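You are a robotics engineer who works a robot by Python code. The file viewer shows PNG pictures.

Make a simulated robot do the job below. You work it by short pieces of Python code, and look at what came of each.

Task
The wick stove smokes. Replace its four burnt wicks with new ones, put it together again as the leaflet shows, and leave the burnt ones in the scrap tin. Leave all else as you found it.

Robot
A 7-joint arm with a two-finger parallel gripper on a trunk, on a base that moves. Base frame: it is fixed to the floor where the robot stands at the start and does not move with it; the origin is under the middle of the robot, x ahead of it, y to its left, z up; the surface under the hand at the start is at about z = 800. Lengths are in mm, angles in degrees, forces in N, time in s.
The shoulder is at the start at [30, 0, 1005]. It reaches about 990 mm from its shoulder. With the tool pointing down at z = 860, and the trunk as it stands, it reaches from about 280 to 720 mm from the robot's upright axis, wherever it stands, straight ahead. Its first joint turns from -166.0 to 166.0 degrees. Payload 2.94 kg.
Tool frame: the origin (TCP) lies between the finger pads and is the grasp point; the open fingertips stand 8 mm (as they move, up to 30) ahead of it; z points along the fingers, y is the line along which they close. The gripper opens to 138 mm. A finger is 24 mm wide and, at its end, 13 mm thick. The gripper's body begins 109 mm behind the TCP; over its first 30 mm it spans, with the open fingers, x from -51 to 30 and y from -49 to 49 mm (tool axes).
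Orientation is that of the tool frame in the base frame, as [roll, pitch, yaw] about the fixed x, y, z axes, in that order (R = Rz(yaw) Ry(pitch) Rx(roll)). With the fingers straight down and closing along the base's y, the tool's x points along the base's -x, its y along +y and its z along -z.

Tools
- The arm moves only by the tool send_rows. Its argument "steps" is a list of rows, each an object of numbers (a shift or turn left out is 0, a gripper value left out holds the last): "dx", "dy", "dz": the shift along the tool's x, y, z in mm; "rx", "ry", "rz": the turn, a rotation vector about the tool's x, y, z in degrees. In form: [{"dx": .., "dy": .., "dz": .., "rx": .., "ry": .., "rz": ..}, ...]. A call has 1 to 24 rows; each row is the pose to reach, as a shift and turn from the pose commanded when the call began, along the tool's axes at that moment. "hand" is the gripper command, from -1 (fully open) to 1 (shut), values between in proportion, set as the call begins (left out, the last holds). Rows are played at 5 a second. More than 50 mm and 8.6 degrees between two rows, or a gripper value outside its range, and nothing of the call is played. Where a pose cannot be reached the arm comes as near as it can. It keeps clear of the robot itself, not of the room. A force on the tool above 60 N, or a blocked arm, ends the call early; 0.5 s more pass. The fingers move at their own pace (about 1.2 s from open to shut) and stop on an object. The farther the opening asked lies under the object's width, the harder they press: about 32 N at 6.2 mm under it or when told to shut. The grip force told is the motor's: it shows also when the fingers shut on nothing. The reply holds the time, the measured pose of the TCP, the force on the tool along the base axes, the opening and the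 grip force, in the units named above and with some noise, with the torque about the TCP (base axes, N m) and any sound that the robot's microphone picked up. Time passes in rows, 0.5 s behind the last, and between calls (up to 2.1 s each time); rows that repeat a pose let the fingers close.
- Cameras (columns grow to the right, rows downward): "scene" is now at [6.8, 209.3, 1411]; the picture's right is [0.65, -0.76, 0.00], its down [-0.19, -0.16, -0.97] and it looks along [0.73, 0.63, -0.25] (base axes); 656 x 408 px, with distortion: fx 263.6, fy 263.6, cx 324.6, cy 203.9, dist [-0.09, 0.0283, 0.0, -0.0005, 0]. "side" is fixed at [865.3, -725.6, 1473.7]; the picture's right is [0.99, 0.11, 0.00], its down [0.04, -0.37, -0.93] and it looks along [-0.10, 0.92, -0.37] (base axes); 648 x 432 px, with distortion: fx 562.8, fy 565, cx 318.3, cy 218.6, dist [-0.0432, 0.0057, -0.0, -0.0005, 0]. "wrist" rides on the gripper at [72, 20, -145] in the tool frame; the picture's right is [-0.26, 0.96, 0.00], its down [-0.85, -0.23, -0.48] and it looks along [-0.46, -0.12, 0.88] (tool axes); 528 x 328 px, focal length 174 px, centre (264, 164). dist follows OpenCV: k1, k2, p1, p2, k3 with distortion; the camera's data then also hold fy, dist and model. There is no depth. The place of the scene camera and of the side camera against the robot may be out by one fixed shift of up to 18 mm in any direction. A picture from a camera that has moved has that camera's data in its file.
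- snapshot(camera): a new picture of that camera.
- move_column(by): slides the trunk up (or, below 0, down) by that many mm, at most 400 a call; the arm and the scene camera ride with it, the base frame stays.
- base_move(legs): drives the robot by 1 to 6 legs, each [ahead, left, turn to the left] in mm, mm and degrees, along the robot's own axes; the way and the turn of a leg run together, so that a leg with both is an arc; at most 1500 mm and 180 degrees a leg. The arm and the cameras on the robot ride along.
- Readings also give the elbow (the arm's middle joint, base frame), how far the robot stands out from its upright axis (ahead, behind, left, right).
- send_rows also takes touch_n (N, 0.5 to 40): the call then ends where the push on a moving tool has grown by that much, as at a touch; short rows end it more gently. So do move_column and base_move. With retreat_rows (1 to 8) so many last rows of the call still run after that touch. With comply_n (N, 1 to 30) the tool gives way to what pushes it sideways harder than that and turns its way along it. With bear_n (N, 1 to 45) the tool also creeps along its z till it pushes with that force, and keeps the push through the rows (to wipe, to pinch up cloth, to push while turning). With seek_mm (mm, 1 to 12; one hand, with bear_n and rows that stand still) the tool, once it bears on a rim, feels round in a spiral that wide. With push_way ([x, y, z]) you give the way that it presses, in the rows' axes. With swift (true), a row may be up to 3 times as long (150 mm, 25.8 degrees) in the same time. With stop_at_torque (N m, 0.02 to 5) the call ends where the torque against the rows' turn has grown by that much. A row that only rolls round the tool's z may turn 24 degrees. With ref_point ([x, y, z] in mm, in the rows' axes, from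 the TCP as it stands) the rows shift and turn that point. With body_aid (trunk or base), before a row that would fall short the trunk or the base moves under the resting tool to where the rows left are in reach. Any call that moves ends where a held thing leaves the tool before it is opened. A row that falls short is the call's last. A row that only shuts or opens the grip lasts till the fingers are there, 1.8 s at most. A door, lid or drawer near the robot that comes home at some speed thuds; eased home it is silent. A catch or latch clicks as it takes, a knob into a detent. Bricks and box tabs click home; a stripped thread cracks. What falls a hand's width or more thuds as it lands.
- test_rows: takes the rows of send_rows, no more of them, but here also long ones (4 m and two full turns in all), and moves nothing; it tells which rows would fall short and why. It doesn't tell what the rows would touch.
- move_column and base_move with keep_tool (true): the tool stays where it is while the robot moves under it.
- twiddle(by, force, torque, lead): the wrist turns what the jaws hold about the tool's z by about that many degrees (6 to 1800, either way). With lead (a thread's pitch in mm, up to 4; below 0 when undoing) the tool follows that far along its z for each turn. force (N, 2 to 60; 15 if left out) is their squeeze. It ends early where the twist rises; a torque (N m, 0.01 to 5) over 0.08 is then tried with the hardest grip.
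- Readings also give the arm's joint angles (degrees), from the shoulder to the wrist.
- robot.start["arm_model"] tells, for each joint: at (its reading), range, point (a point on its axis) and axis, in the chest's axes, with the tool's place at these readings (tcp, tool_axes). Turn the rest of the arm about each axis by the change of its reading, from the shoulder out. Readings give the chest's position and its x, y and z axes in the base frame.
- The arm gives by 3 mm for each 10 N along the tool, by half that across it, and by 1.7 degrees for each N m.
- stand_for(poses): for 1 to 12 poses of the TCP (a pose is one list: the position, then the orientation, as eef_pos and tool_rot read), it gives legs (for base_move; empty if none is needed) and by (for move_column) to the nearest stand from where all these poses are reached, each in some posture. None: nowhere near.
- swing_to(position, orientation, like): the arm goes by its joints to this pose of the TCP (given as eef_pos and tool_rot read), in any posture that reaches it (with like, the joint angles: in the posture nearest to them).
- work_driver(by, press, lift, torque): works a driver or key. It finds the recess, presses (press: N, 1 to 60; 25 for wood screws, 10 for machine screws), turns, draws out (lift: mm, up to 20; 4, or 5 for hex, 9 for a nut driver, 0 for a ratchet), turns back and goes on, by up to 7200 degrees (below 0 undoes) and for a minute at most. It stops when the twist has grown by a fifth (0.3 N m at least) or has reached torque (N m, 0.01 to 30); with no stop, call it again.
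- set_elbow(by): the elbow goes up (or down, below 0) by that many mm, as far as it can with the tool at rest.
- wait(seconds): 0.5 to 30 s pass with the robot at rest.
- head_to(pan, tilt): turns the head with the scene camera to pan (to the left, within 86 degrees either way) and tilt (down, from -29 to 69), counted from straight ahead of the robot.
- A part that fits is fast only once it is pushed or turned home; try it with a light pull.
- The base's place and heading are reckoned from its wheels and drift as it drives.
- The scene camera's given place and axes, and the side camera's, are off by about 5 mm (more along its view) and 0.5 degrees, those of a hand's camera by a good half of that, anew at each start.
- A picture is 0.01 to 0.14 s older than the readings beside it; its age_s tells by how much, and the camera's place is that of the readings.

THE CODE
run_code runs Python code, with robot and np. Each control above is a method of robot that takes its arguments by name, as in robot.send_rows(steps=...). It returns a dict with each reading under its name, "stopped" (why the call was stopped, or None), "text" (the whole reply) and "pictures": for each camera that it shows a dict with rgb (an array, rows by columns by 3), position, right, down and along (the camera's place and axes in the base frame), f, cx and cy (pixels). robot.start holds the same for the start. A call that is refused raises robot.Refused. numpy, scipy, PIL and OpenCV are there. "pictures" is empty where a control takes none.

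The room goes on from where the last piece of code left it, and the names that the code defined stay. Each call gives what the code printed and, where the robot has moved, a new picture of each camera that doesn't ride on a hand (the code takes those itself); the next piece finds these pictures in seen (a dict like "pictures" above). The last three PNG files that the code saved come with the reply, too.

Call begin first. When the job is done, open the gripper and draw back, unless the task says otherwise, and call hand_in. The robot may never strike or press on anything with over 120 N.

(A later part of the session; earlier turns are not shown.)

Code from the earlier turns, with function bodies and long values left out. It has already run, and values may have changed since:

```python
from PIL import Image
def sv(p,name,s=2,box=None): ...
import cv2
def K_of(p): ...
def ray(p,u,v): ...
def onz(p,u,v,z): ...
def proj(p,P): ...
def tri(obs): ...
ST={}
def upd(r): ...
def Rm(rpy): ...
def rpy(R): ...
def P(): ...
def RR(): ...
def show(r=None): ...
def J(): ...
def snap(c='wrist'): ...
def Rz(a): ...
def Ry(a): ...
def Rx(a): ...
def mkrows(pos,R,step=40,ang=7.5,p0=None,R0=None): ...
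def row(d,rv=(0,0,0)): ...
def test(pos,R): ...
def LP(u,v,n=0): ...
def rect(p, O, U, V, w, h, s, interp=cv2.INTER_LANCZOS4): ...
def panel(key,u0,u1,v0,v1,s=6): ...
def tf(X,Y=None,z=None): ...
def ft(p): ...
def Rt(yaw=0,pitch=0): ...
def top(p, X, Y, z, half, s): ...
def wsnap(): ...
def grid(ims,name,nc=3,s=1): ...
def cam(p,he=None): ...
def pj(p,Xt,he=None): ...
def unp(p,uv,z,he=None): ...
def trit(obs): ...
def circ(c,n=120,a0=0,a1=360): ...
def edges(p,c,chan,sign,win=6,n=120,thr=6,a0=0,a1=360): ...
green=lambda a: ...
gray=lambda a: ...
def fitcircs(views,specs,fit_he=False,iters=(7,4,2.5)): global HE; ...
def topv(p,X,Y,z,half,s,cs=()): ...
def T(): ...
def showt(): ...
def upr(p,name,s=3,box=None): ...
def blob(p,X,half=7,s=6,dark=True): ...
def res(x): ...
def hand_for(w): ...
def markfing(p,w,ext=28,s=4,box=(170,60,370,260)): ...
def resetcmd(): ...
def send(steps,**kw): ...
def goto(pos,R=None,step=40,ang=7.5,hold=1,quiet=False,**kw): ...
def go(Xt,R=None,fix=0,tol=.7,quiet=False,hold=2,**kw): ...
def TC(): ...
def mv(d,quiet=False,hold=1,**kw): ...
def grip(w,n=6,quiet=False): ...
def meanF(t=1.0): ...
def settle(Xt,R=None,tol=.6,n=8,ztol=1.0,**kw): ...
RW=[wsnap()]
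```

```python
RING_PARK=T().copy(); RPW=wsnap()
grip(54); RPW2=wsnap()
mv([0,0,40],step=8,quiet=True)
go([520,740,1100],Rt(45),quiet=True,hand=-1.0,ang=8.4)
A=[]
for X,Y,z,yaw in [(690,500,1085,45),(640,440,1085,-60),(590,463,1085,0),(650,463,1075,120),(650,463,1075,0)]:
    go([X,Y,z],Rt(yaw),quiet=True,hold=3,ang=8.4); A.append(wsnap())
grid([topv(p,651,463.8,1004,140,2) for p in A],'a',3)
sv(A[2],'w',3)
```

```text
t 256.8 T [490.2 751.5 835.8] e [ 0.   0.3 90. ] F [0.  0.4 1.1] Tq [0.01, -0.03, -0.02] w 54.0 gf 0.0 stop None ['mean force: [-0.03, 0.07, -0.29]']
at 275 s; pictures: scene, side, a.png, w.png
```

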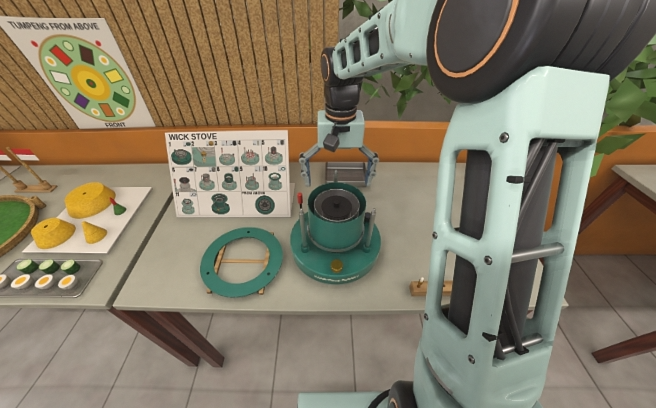

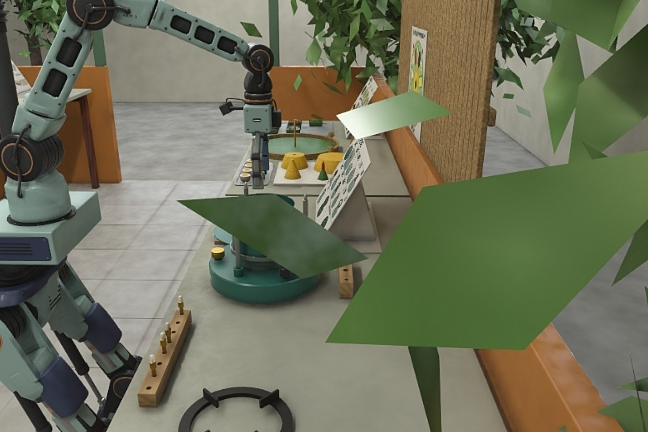

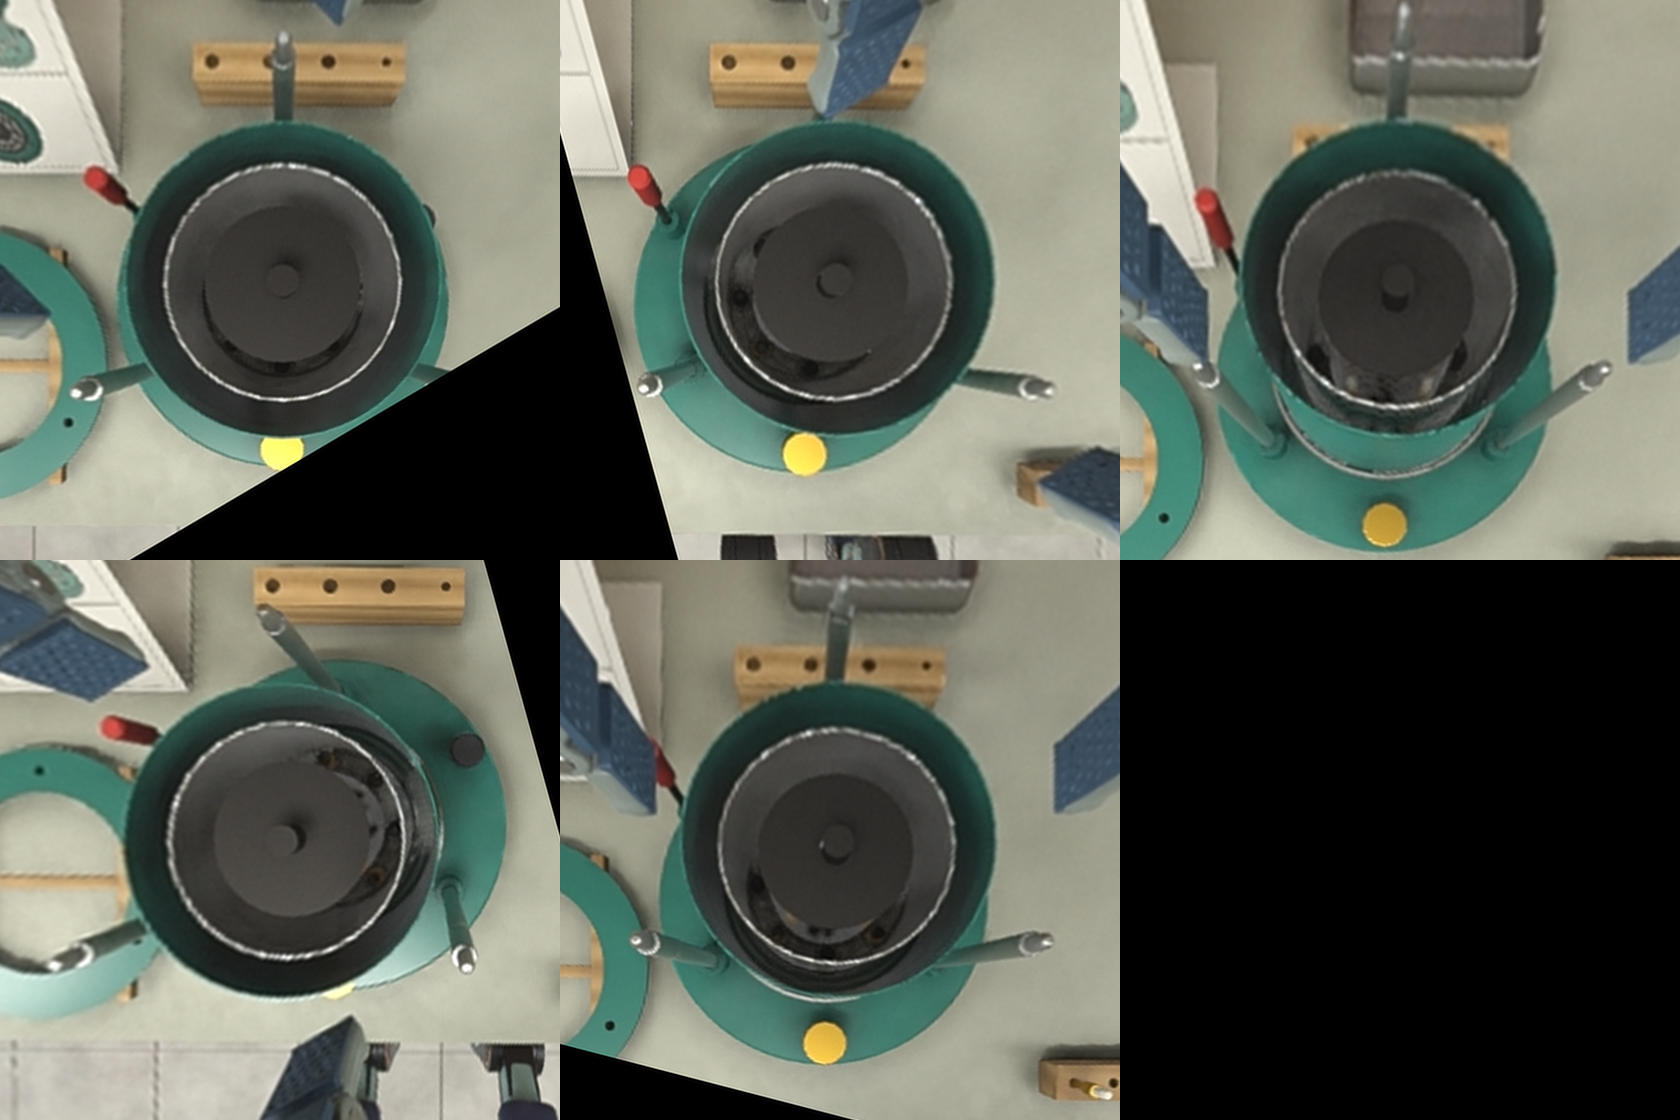

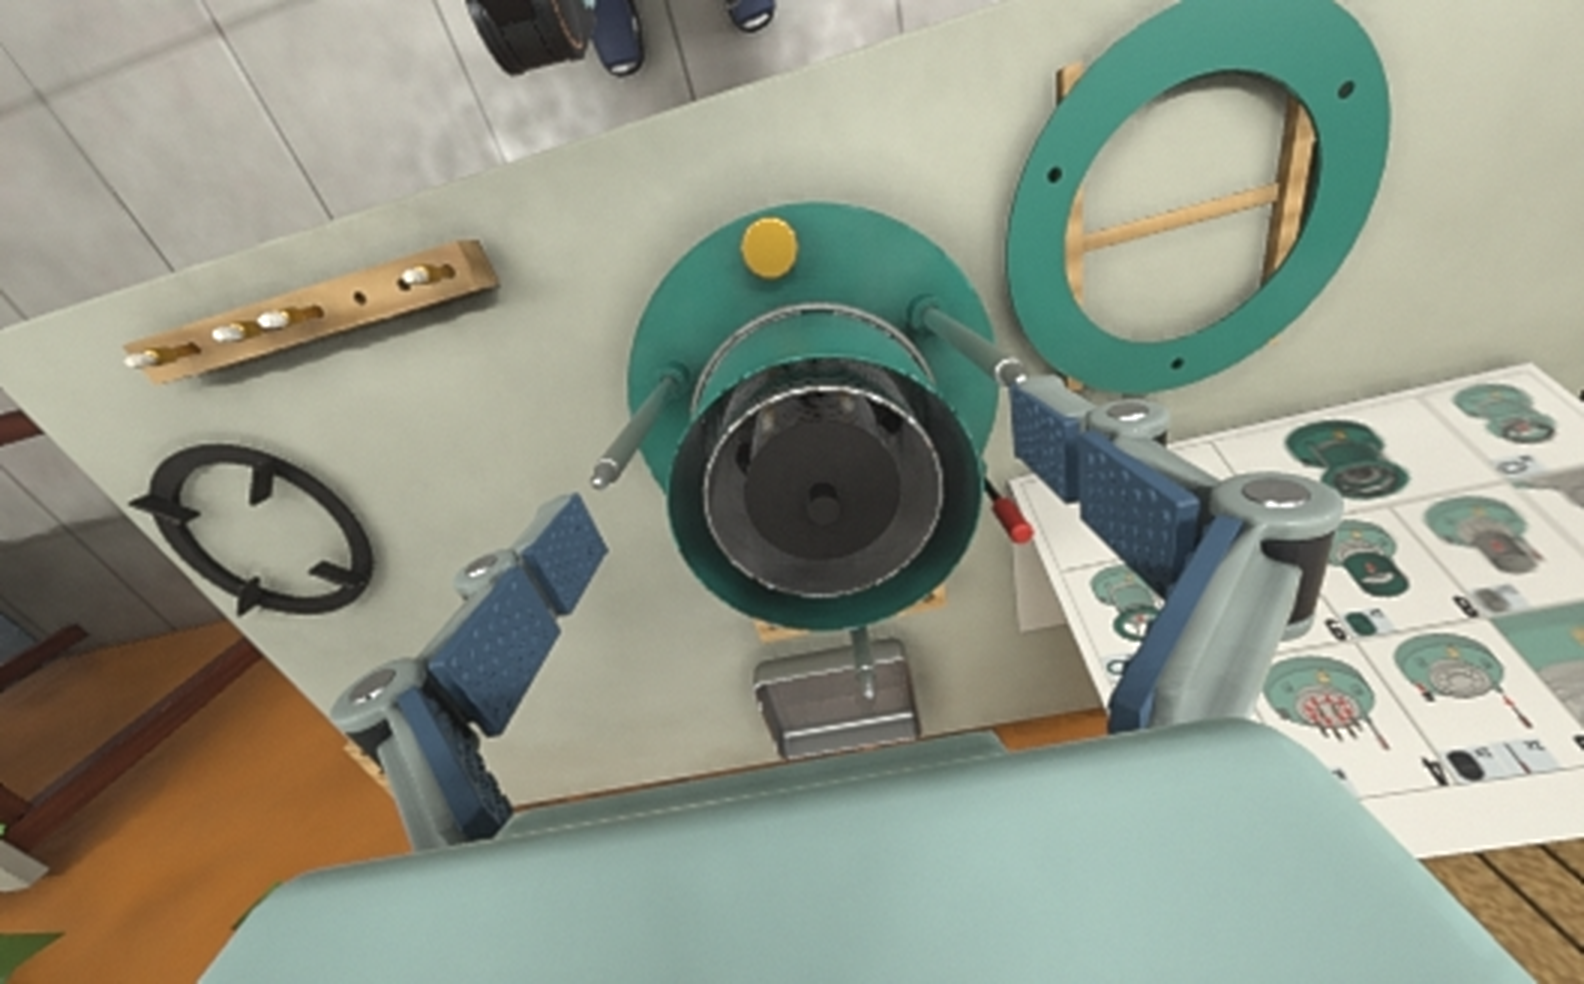

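```python
go([640,440,1085],Rt(60),quiet=True,ang=8.4)
go([650,445,1070],Rt(90,40),quiet=True,hold=3,ang=8.4); A.append(wsnap()); J()
go([650,420,1070],Rt(90,40),quiet=True,hold=3,ang=8.4); A.append(wsnap())
c1=fitcircs(A,[([650.3,464,995,60.4],gray,0)],iters=(3,2,2));print(c1)
def markc(p,cs,s=4,box=(0,0,528,328)):
    im=np.array(Image.fromarray(p['rgb']).crop(box).resize((int((box[2]-box[0])*s),int((box[3]-box[1])*s)),Image.LANCZOS))
    for c in cs:
        pts=circ(c,36) if len(c)==4 else np.array([c],float)
        for u,v in pj(p,pts): cv2.circle(im,(int((u+.5-box[0])*s),int((v+.5-box[1])*s)),2,(255,0,0),-1)
    return im
cj=[650.3,464,1004,78]
Image.fromarray(markc(A[-2],c1+[cj],5,(120,0,420,200))).save('a.png')
Image.fromarray(markc(A[4],c1+[cj],5,(150,30,400,230))).save('b.png')
```

```text
J [47.7, 39.9, 51.8, 94.9, 11.0, 60.7, -98.6] elbow [308.1, 247.3, 1413.6] base [75.7, 384.7, 6.2] trunk [-374.0, 80.0]
med res 0.43 777
[array([651.2, 464.5, 992.3,  61.2])]
at 280 s; pictures: scene, side, a.png, b.png
```

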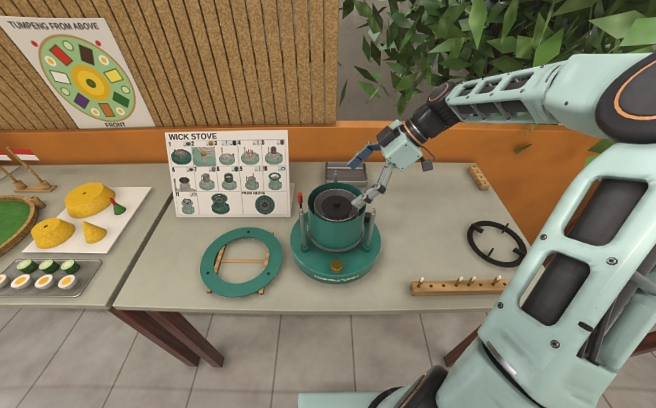

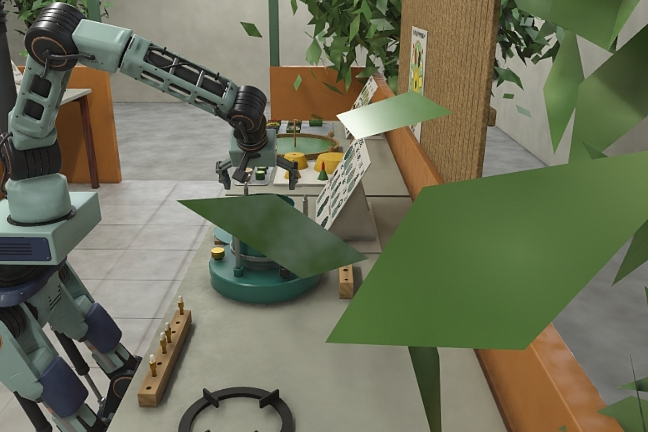

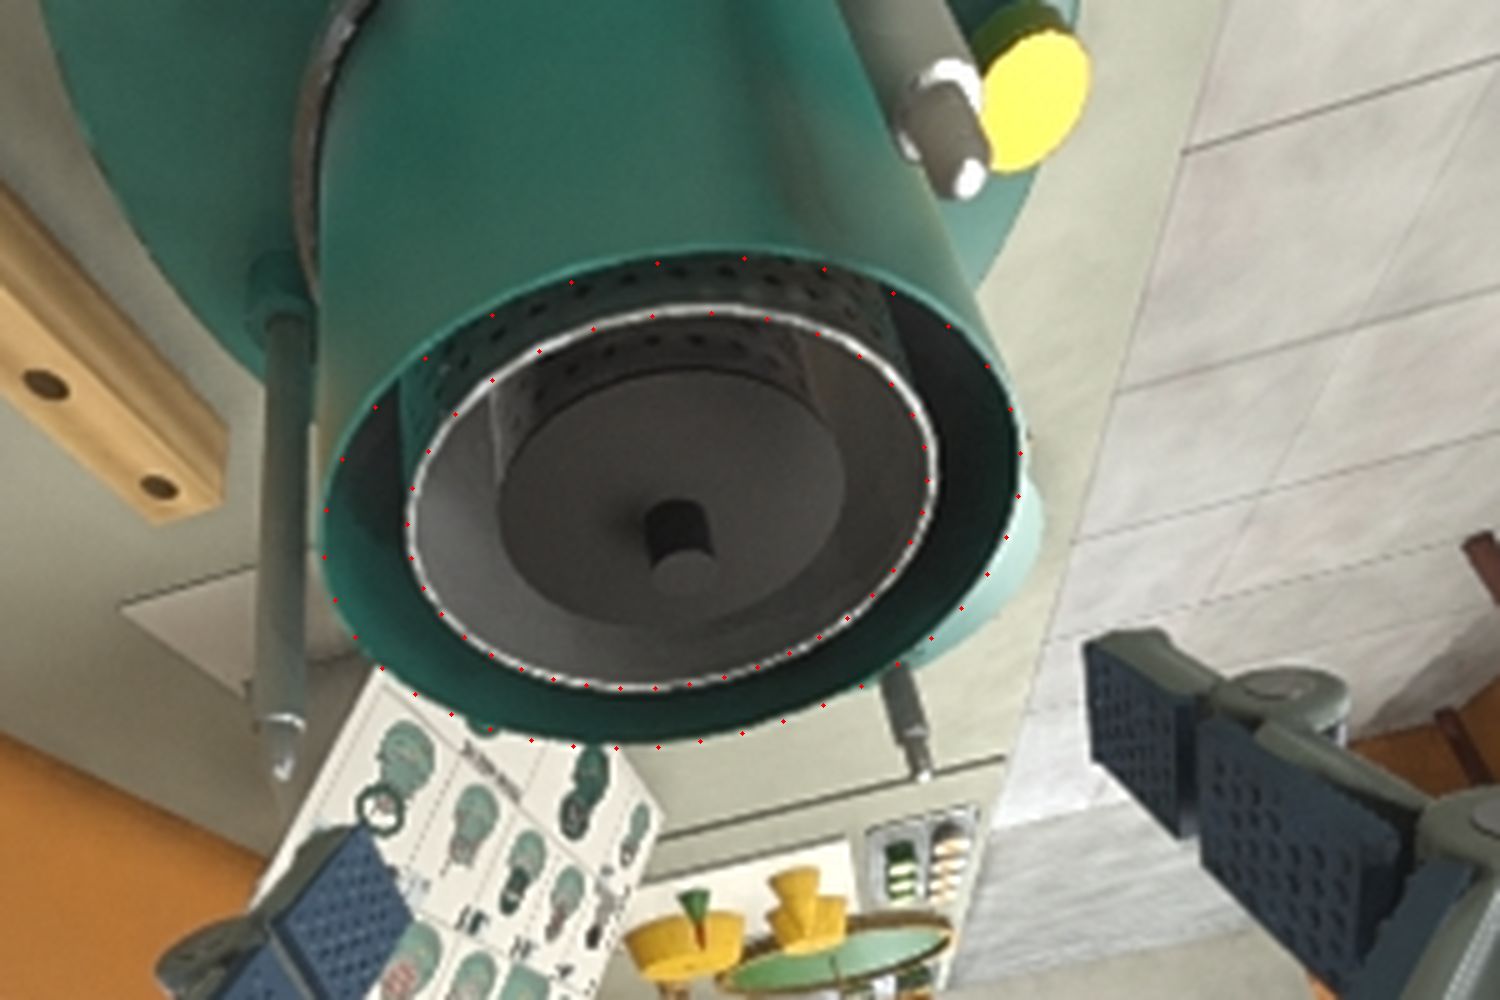

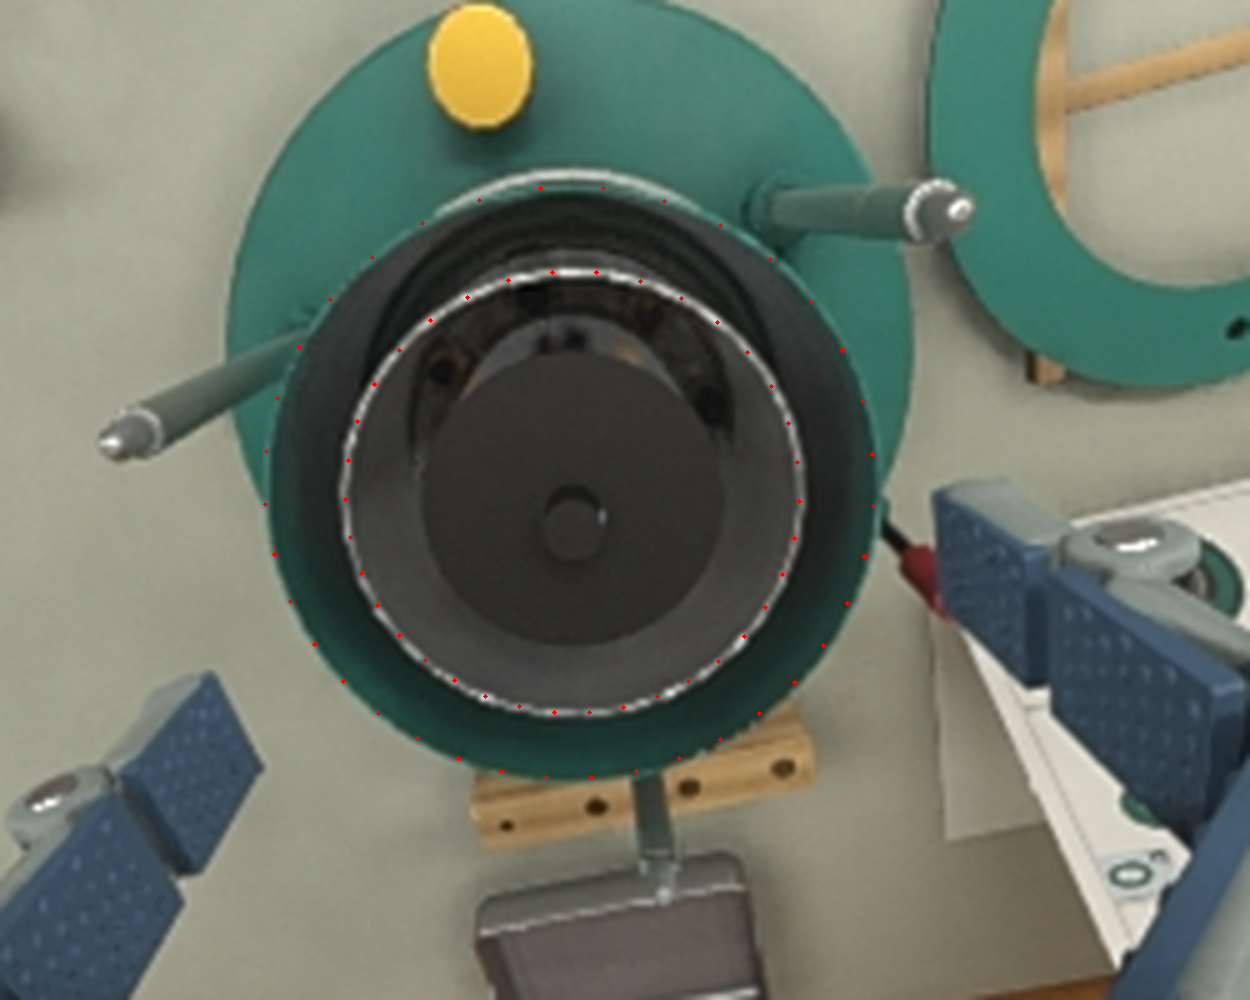

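```python
go([600,450,1090],Rt(90),quiet=True,ang=8.4)
grip(14,quiet=True)
go([572.6,464.3,1045],Rt(90),step=10,quiet=True)
settle([572.6,464.3,1036],Rt(90),touch_n=3)
w=wsnap()
Image.fromarray(markc(w,[[651.2,464.3,1002,80],c1[0]],6,(120,50,320,220))).save('a.png')
```

```text
settle [[-0.8, 0.7, -9.7], [2.1, 0.8, 2.7], [-0.7, -1.0, -0.5], [0.0, 0.1, -0.6]]
t 287.8 T [ 572.6  464.2 1036.6] e [ 0.2 -0.1 90.1] F [0.4 1.1 0.1] Tq [0.02, -0.01, 0.02] w 13.7 gf 0.1 stop None []
at 288 s; pictures: scene, side, a.png
```

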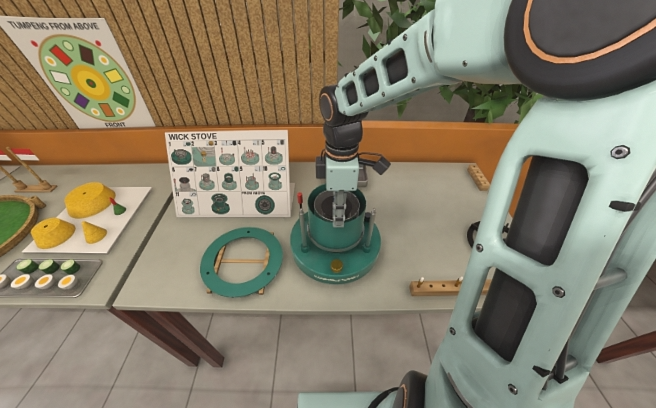

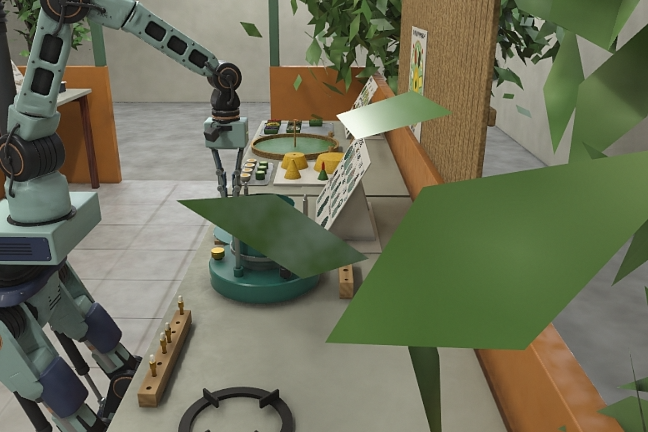

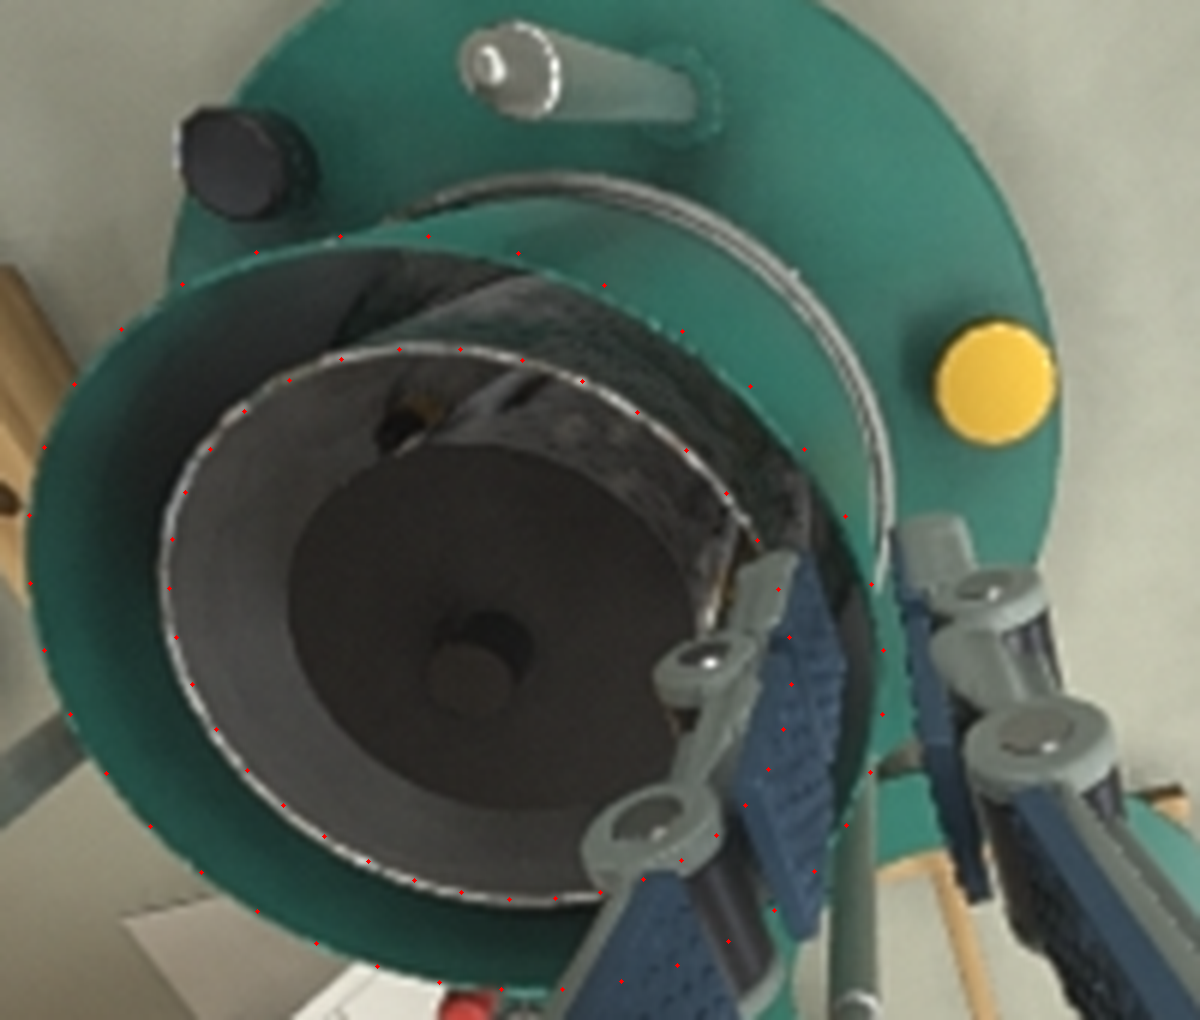

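```python
go([573.2,464.3,1024],Rt(90),step=2,touch_n=2.5)
if not ST['stopped']:
    grip(6,n=5)
    settle([573.0,464.3,1024],Rt(90),touch_n=4,n=3)
    go([573.0,464.3,1013],Rt(90),step=1.2,touch_n=3)
w=wsnap()
Image.fromarray(markc(w,[],6,(120,50,320,220))).save('a.png')
```

```text
t 289.8 T [ 571.1  465.2 1022.6] e [-0.2 -0.1 90.1] F [-0.5  0.3 -0.3] Tq [-0.02, 0.03, 0.0] w 13.7 gf 0.2 stop None ['mean force: [0.0, 0.12, 0.26]']
t 291.2 T [ 571.1  465.1 1022.6] e [-0.2 -0.2 89.8] F [ 0.1  0.5 -0.2] Tq [-0.02, -0.01, 0.03] w 5.0 gf 0.1 stop None ['mean force: [0.21, 0.27, -0.02]']
settle [[1.9, -0.8, 1.4], [-0.7, -0.6, -0.3], [-2.0, 1.0, 0.3]]
t 293.1 T [ 572.6  465.9 1023.6] e [-0.2 -0.1 89.8] F [-0.6  0.3  0. ] Tq [-0.01, -0.02, 0.0] w 5.0 gf 0.0 stop None []
t 295.7 T [ 572.8  464.3 1012.7] e [ 0.   0.4 89.8] F [-1.   0.1 -0.5] Tq [-0.01, -0.01, -0.02] w 5.0 gf 0.1 stop None ['mean force: [-0.34, 0.03, -0.02]']
at 296 s; pictures: scene, side, a.png
```

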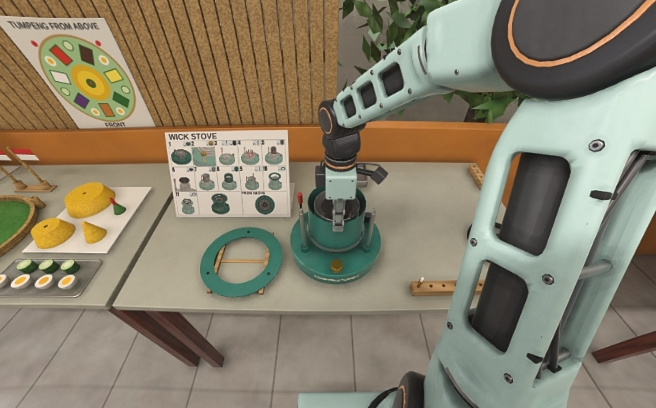

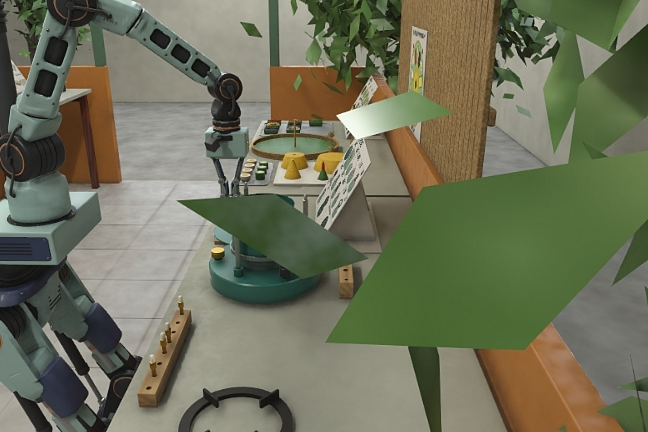

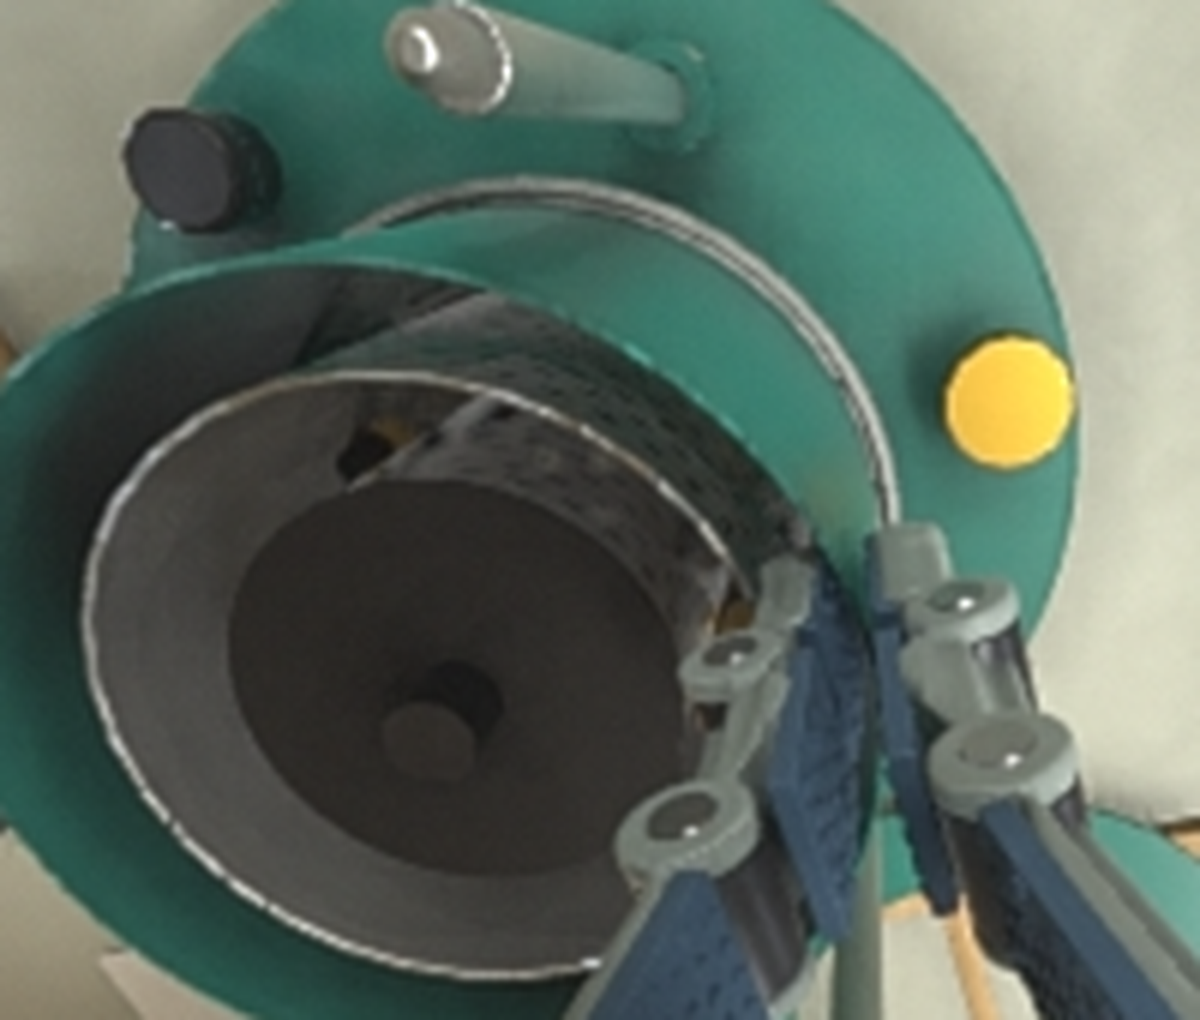

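```python
JW0=wsnap()
grip(0); JAC_PICK=T().copy(); JW1=wsnap()
mv([0,0,10],step=1.2,hold=4,touch_n=6); JW2=wsnap()
grid([p['rgb'][20:250,70:330] for p in (JW0,JW1,JW2)],'w',3,2)
```

```text
t 297.5 T [ 572.9  464.2 1012.6] e [ 0.   0.4 89.7] F [0.4 0.4 0.9] Tq [0.02, -0.03, -0.05] w 2.6 gf 28.9 stop None ['mean force: [0.3, -0.15, 0.24]']
t 300.3 T [ 572.7  463.4 1022.4] e [ 0.4  0.4 89.9] F [-1.3 -0.4 -3.1] Tq [0.02, 0.19, 0.0] w 2.6 gf 29.1 stop None ['mean force: [-0.18, -0.04, -2.5]']
at 300 s; pictures: scene, side, w.png
```

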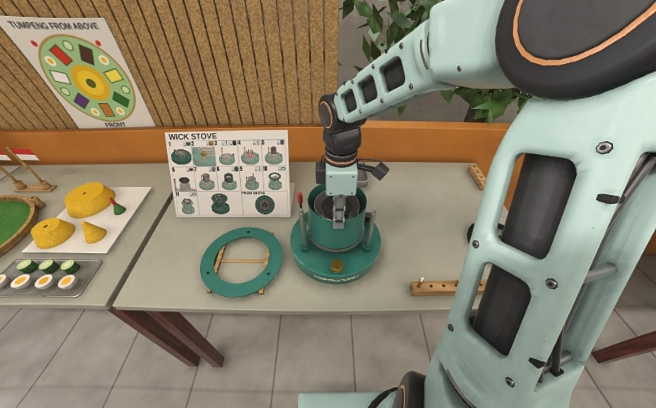

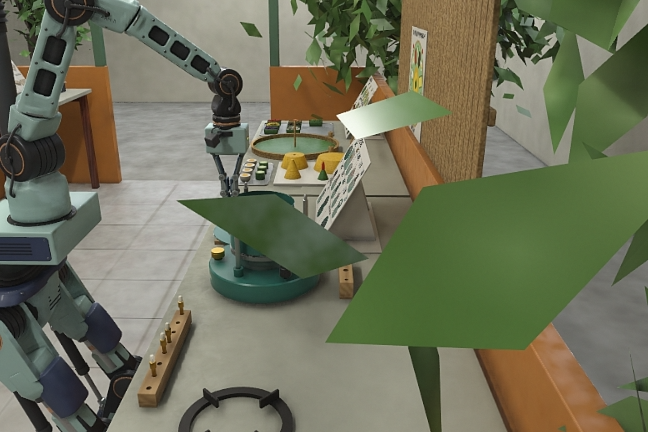

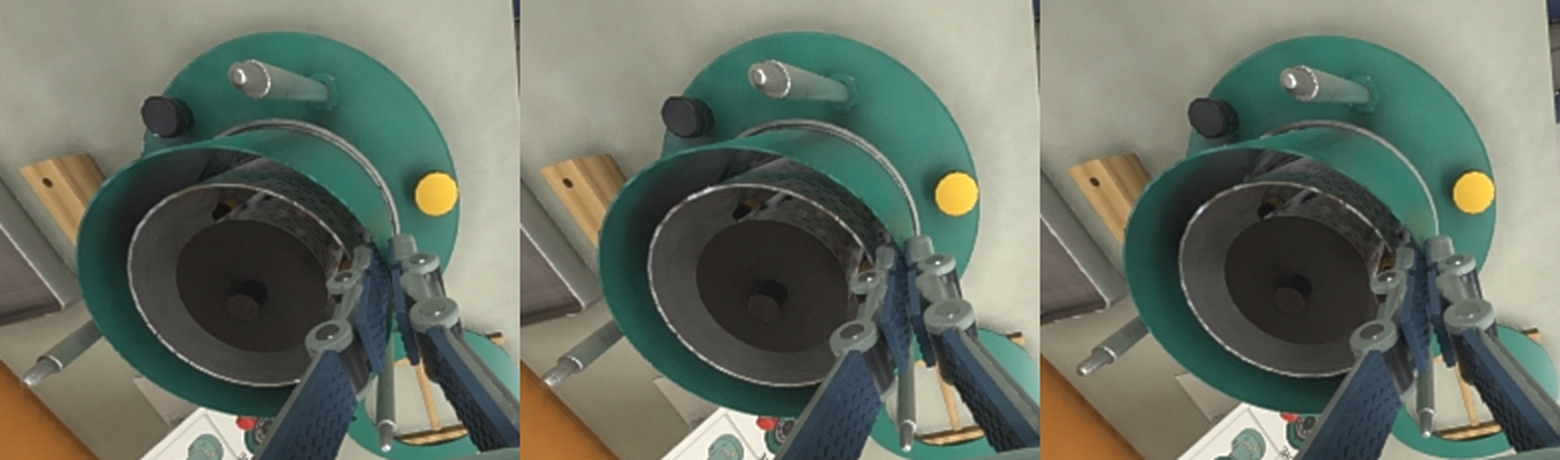

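```python
go([574,464.3,1070],Rt(90),step=4,touch_n=3); JW3=wsnap()
if not ST['stopped']:
    go([574,464.3,1175],Rt(90),step=5,touch_n=3)
JW4=wsnap()
grid([p['rgb'][20:250,70:330] for p in (JW3,JW4)],'w',2,3)
sv(snap('side'),'d',5,(170,100,340,260))
```

```text
t 303.3 T [ 575.2  464.1 1070.1] e [ 0.3  0.3 89.9] F [-0.2  1.  -2.8] Tq [-0.02, 0.21, -0.02] w 2.6 gf 28.8 stop None ['mean force: [-0.49, 0.01, -2.54]']
t 308.1 T [ 573.7  464.4 1174.6] e [-0.1  0.  89.9] F [ 0.7 -0.1 -2.6] Tq [-0.02, 0.2, 0.01] w 2.6 gf 29.0 stop None ['mean force: [-0.2, -0.33, -2.35]']
at 308 s; pictures: scene, side, w.png, d.png
```

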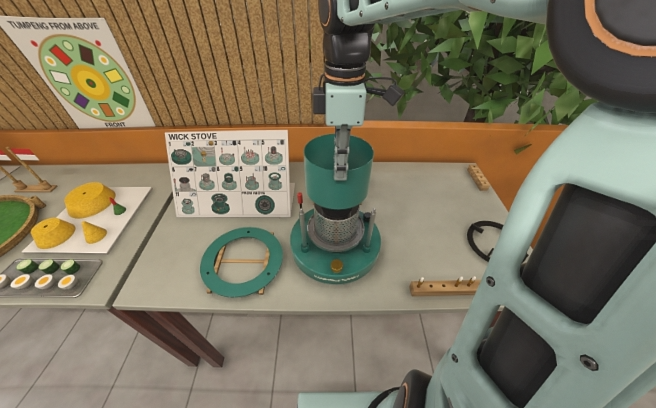

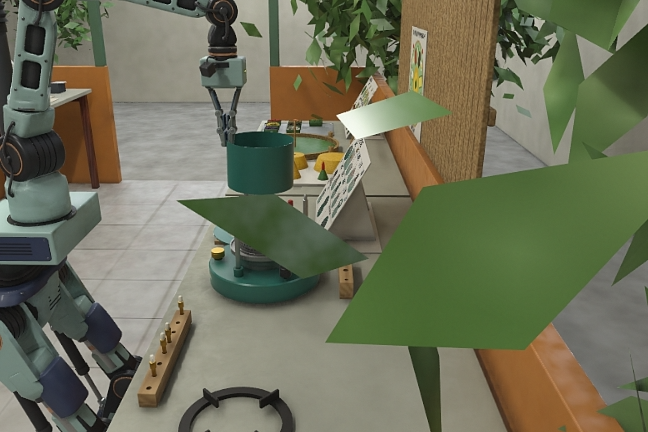

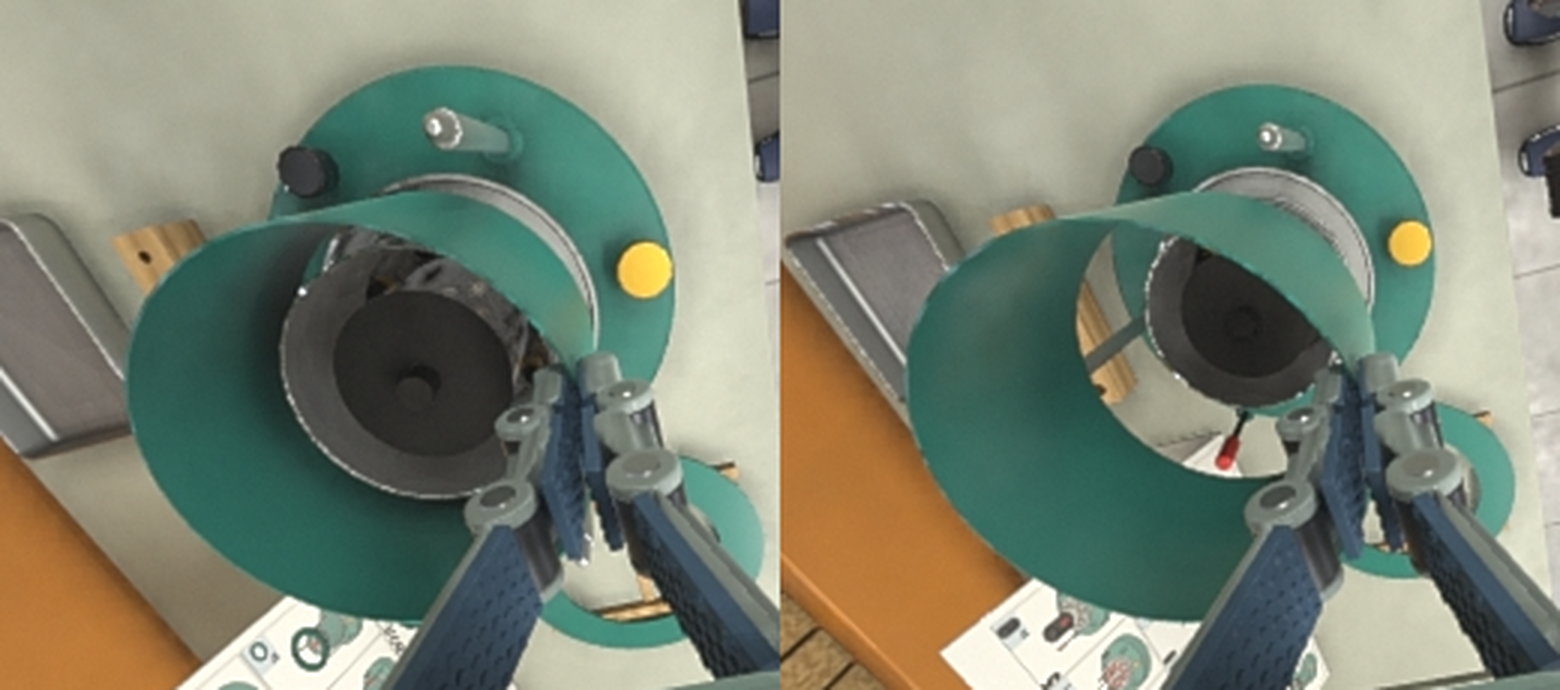

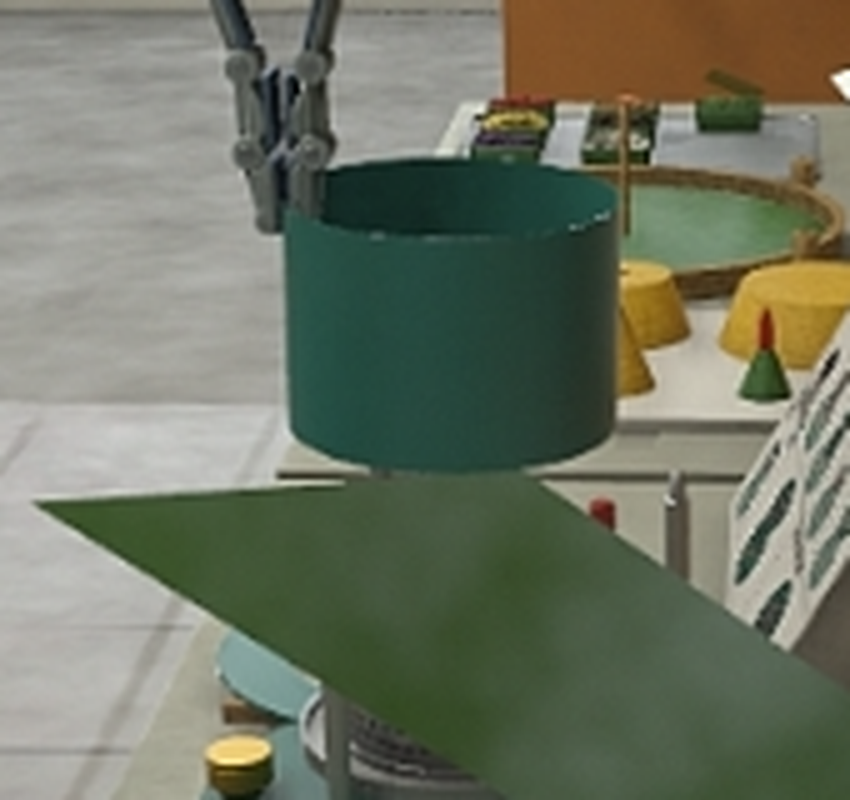

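```python
go([574,464.3,1185],Rt(90),step=10,quiet=True,hold=0)
go([570,128,1185],Rt(90),step=22)
go([570,128,945],Rt(90),step=20)
mv([0,0,-14],step=4,touch_n=2.5,quiet=True)
mv([0,0,-22],step=1,touch_n=3,hold=0)
print(meanF())
w=wsnap();sv(w,'w',2)
```

```text
t 312.7 T [ 571.1  127.  1185.3] e [-0.1  0.  89.9] F [ 0.1  0.4 -3.2] Tq [0.03, 0.19, -0.02] w 2.6 gf 29.2 stop None ['mean force: [0.32, -0.69, -1.98]']
t 315.9 T [570.1 128.9 942.7] e [-0.1  0.  89.9] F [-0.6 -0.2 -2.8] Tq [0.01, 0.16, 0.02] w 2.6 gf 28.9 stop None ['mean force: [0.36, -0.28, -3.5]']
t 320.3 T [569.8 128.4 919.6] e [-0.3  0.  89.9] F [-0.5  0.5 -0.9] Tq [-0.04, 0.04, -0.03] w 2.6 gf 28.6 stop stopped in row 14: the force on the tool changed by as much as was asked; the commanded pose now lies on the row's line, as far along as the tool got ["stopped in row 14: the force on the tool changed by as much as was asked; the commanded pose now lies on the row's line, as far along as the tool got"]
[ 0.3 -0.1 -1.5]
at 321 s; pictures: scene, side, w.png
```

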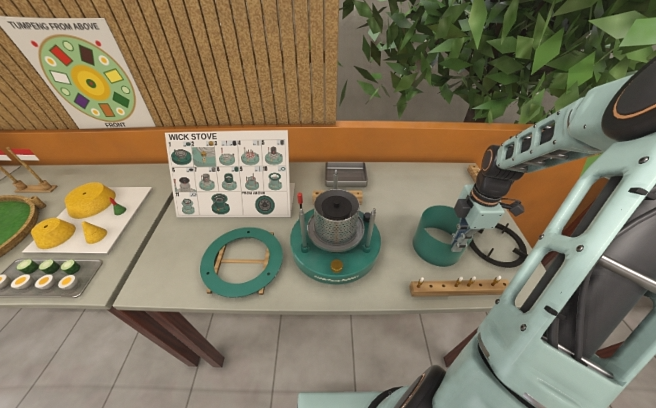

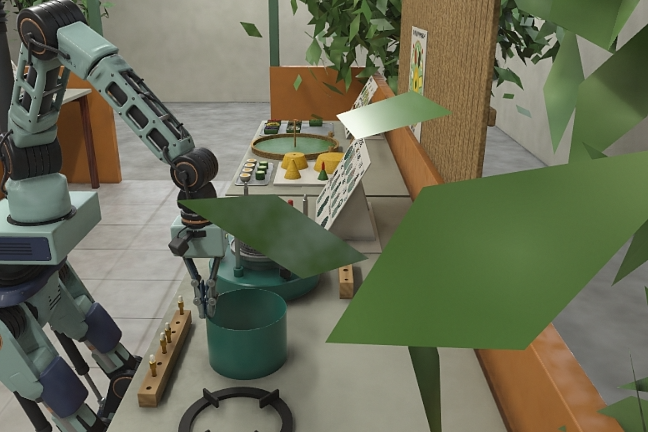

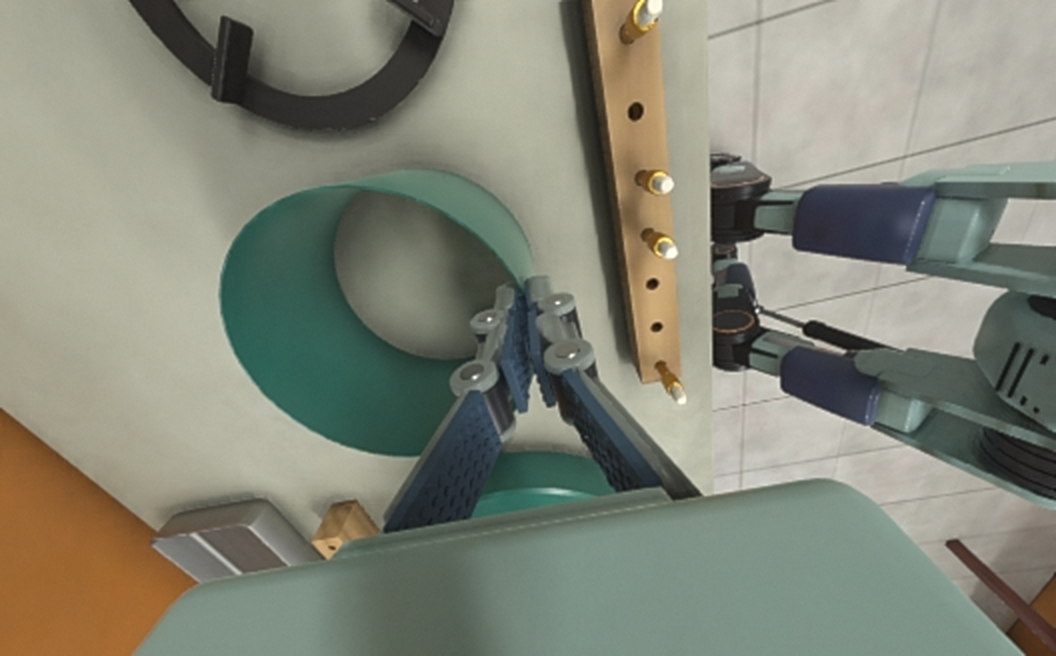

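```python
mv([0,0,-1],hold=2)
JAC_PARK=T().copy(); grip(14); JPW=wsnap()
mv([0,0,40],step=6,quiet=True,hold=0)
go([570,200,1090],Rt(60),quiet=True,hand=-1.0)
A=[]
for X,Y,z,yaw in [(640,400,1075,40),(700,490,1075,0),(590,463,1075,0),(651.5,464.3,1065,0)]:
    go([X,Y,z],Rt(yaw),quiet=True,hold=3,ang=8.4); A.append(wsnap())
c1=fitcircs(A,[([651.2,464.3,992.3,61.2],gray,0)],iters=(3,2,2));print(c1)
grid([markc(p,c1,3,(130,0,400,230)) for p in A],'a',2)
```

```text
t 321.9 T [571.1 128.  920. ] e [-0.3  0.2 89.9] F [-0.6 -0.1 -1.8] Tq [-0.07, 0.01, -0.02] w 2.6 gf 28.7 stop None ['mean force: [-0.72, 0.14, -0.54]']
t 323.7 T [570.6 129.  918.5] e [-0.1  0.  90.2] F [-0.2 -0.5 -0.4] Tq [-0.02, 0.03, -0.02] w 14.1 gf 0.1 stop None ['mean force: [0.03, -0.03, 0.07]']
med res 0.37 371
[array([650.1, 464. , 993.9,  61.1])]
at 333 s; pictures: scene, side, a.png
```

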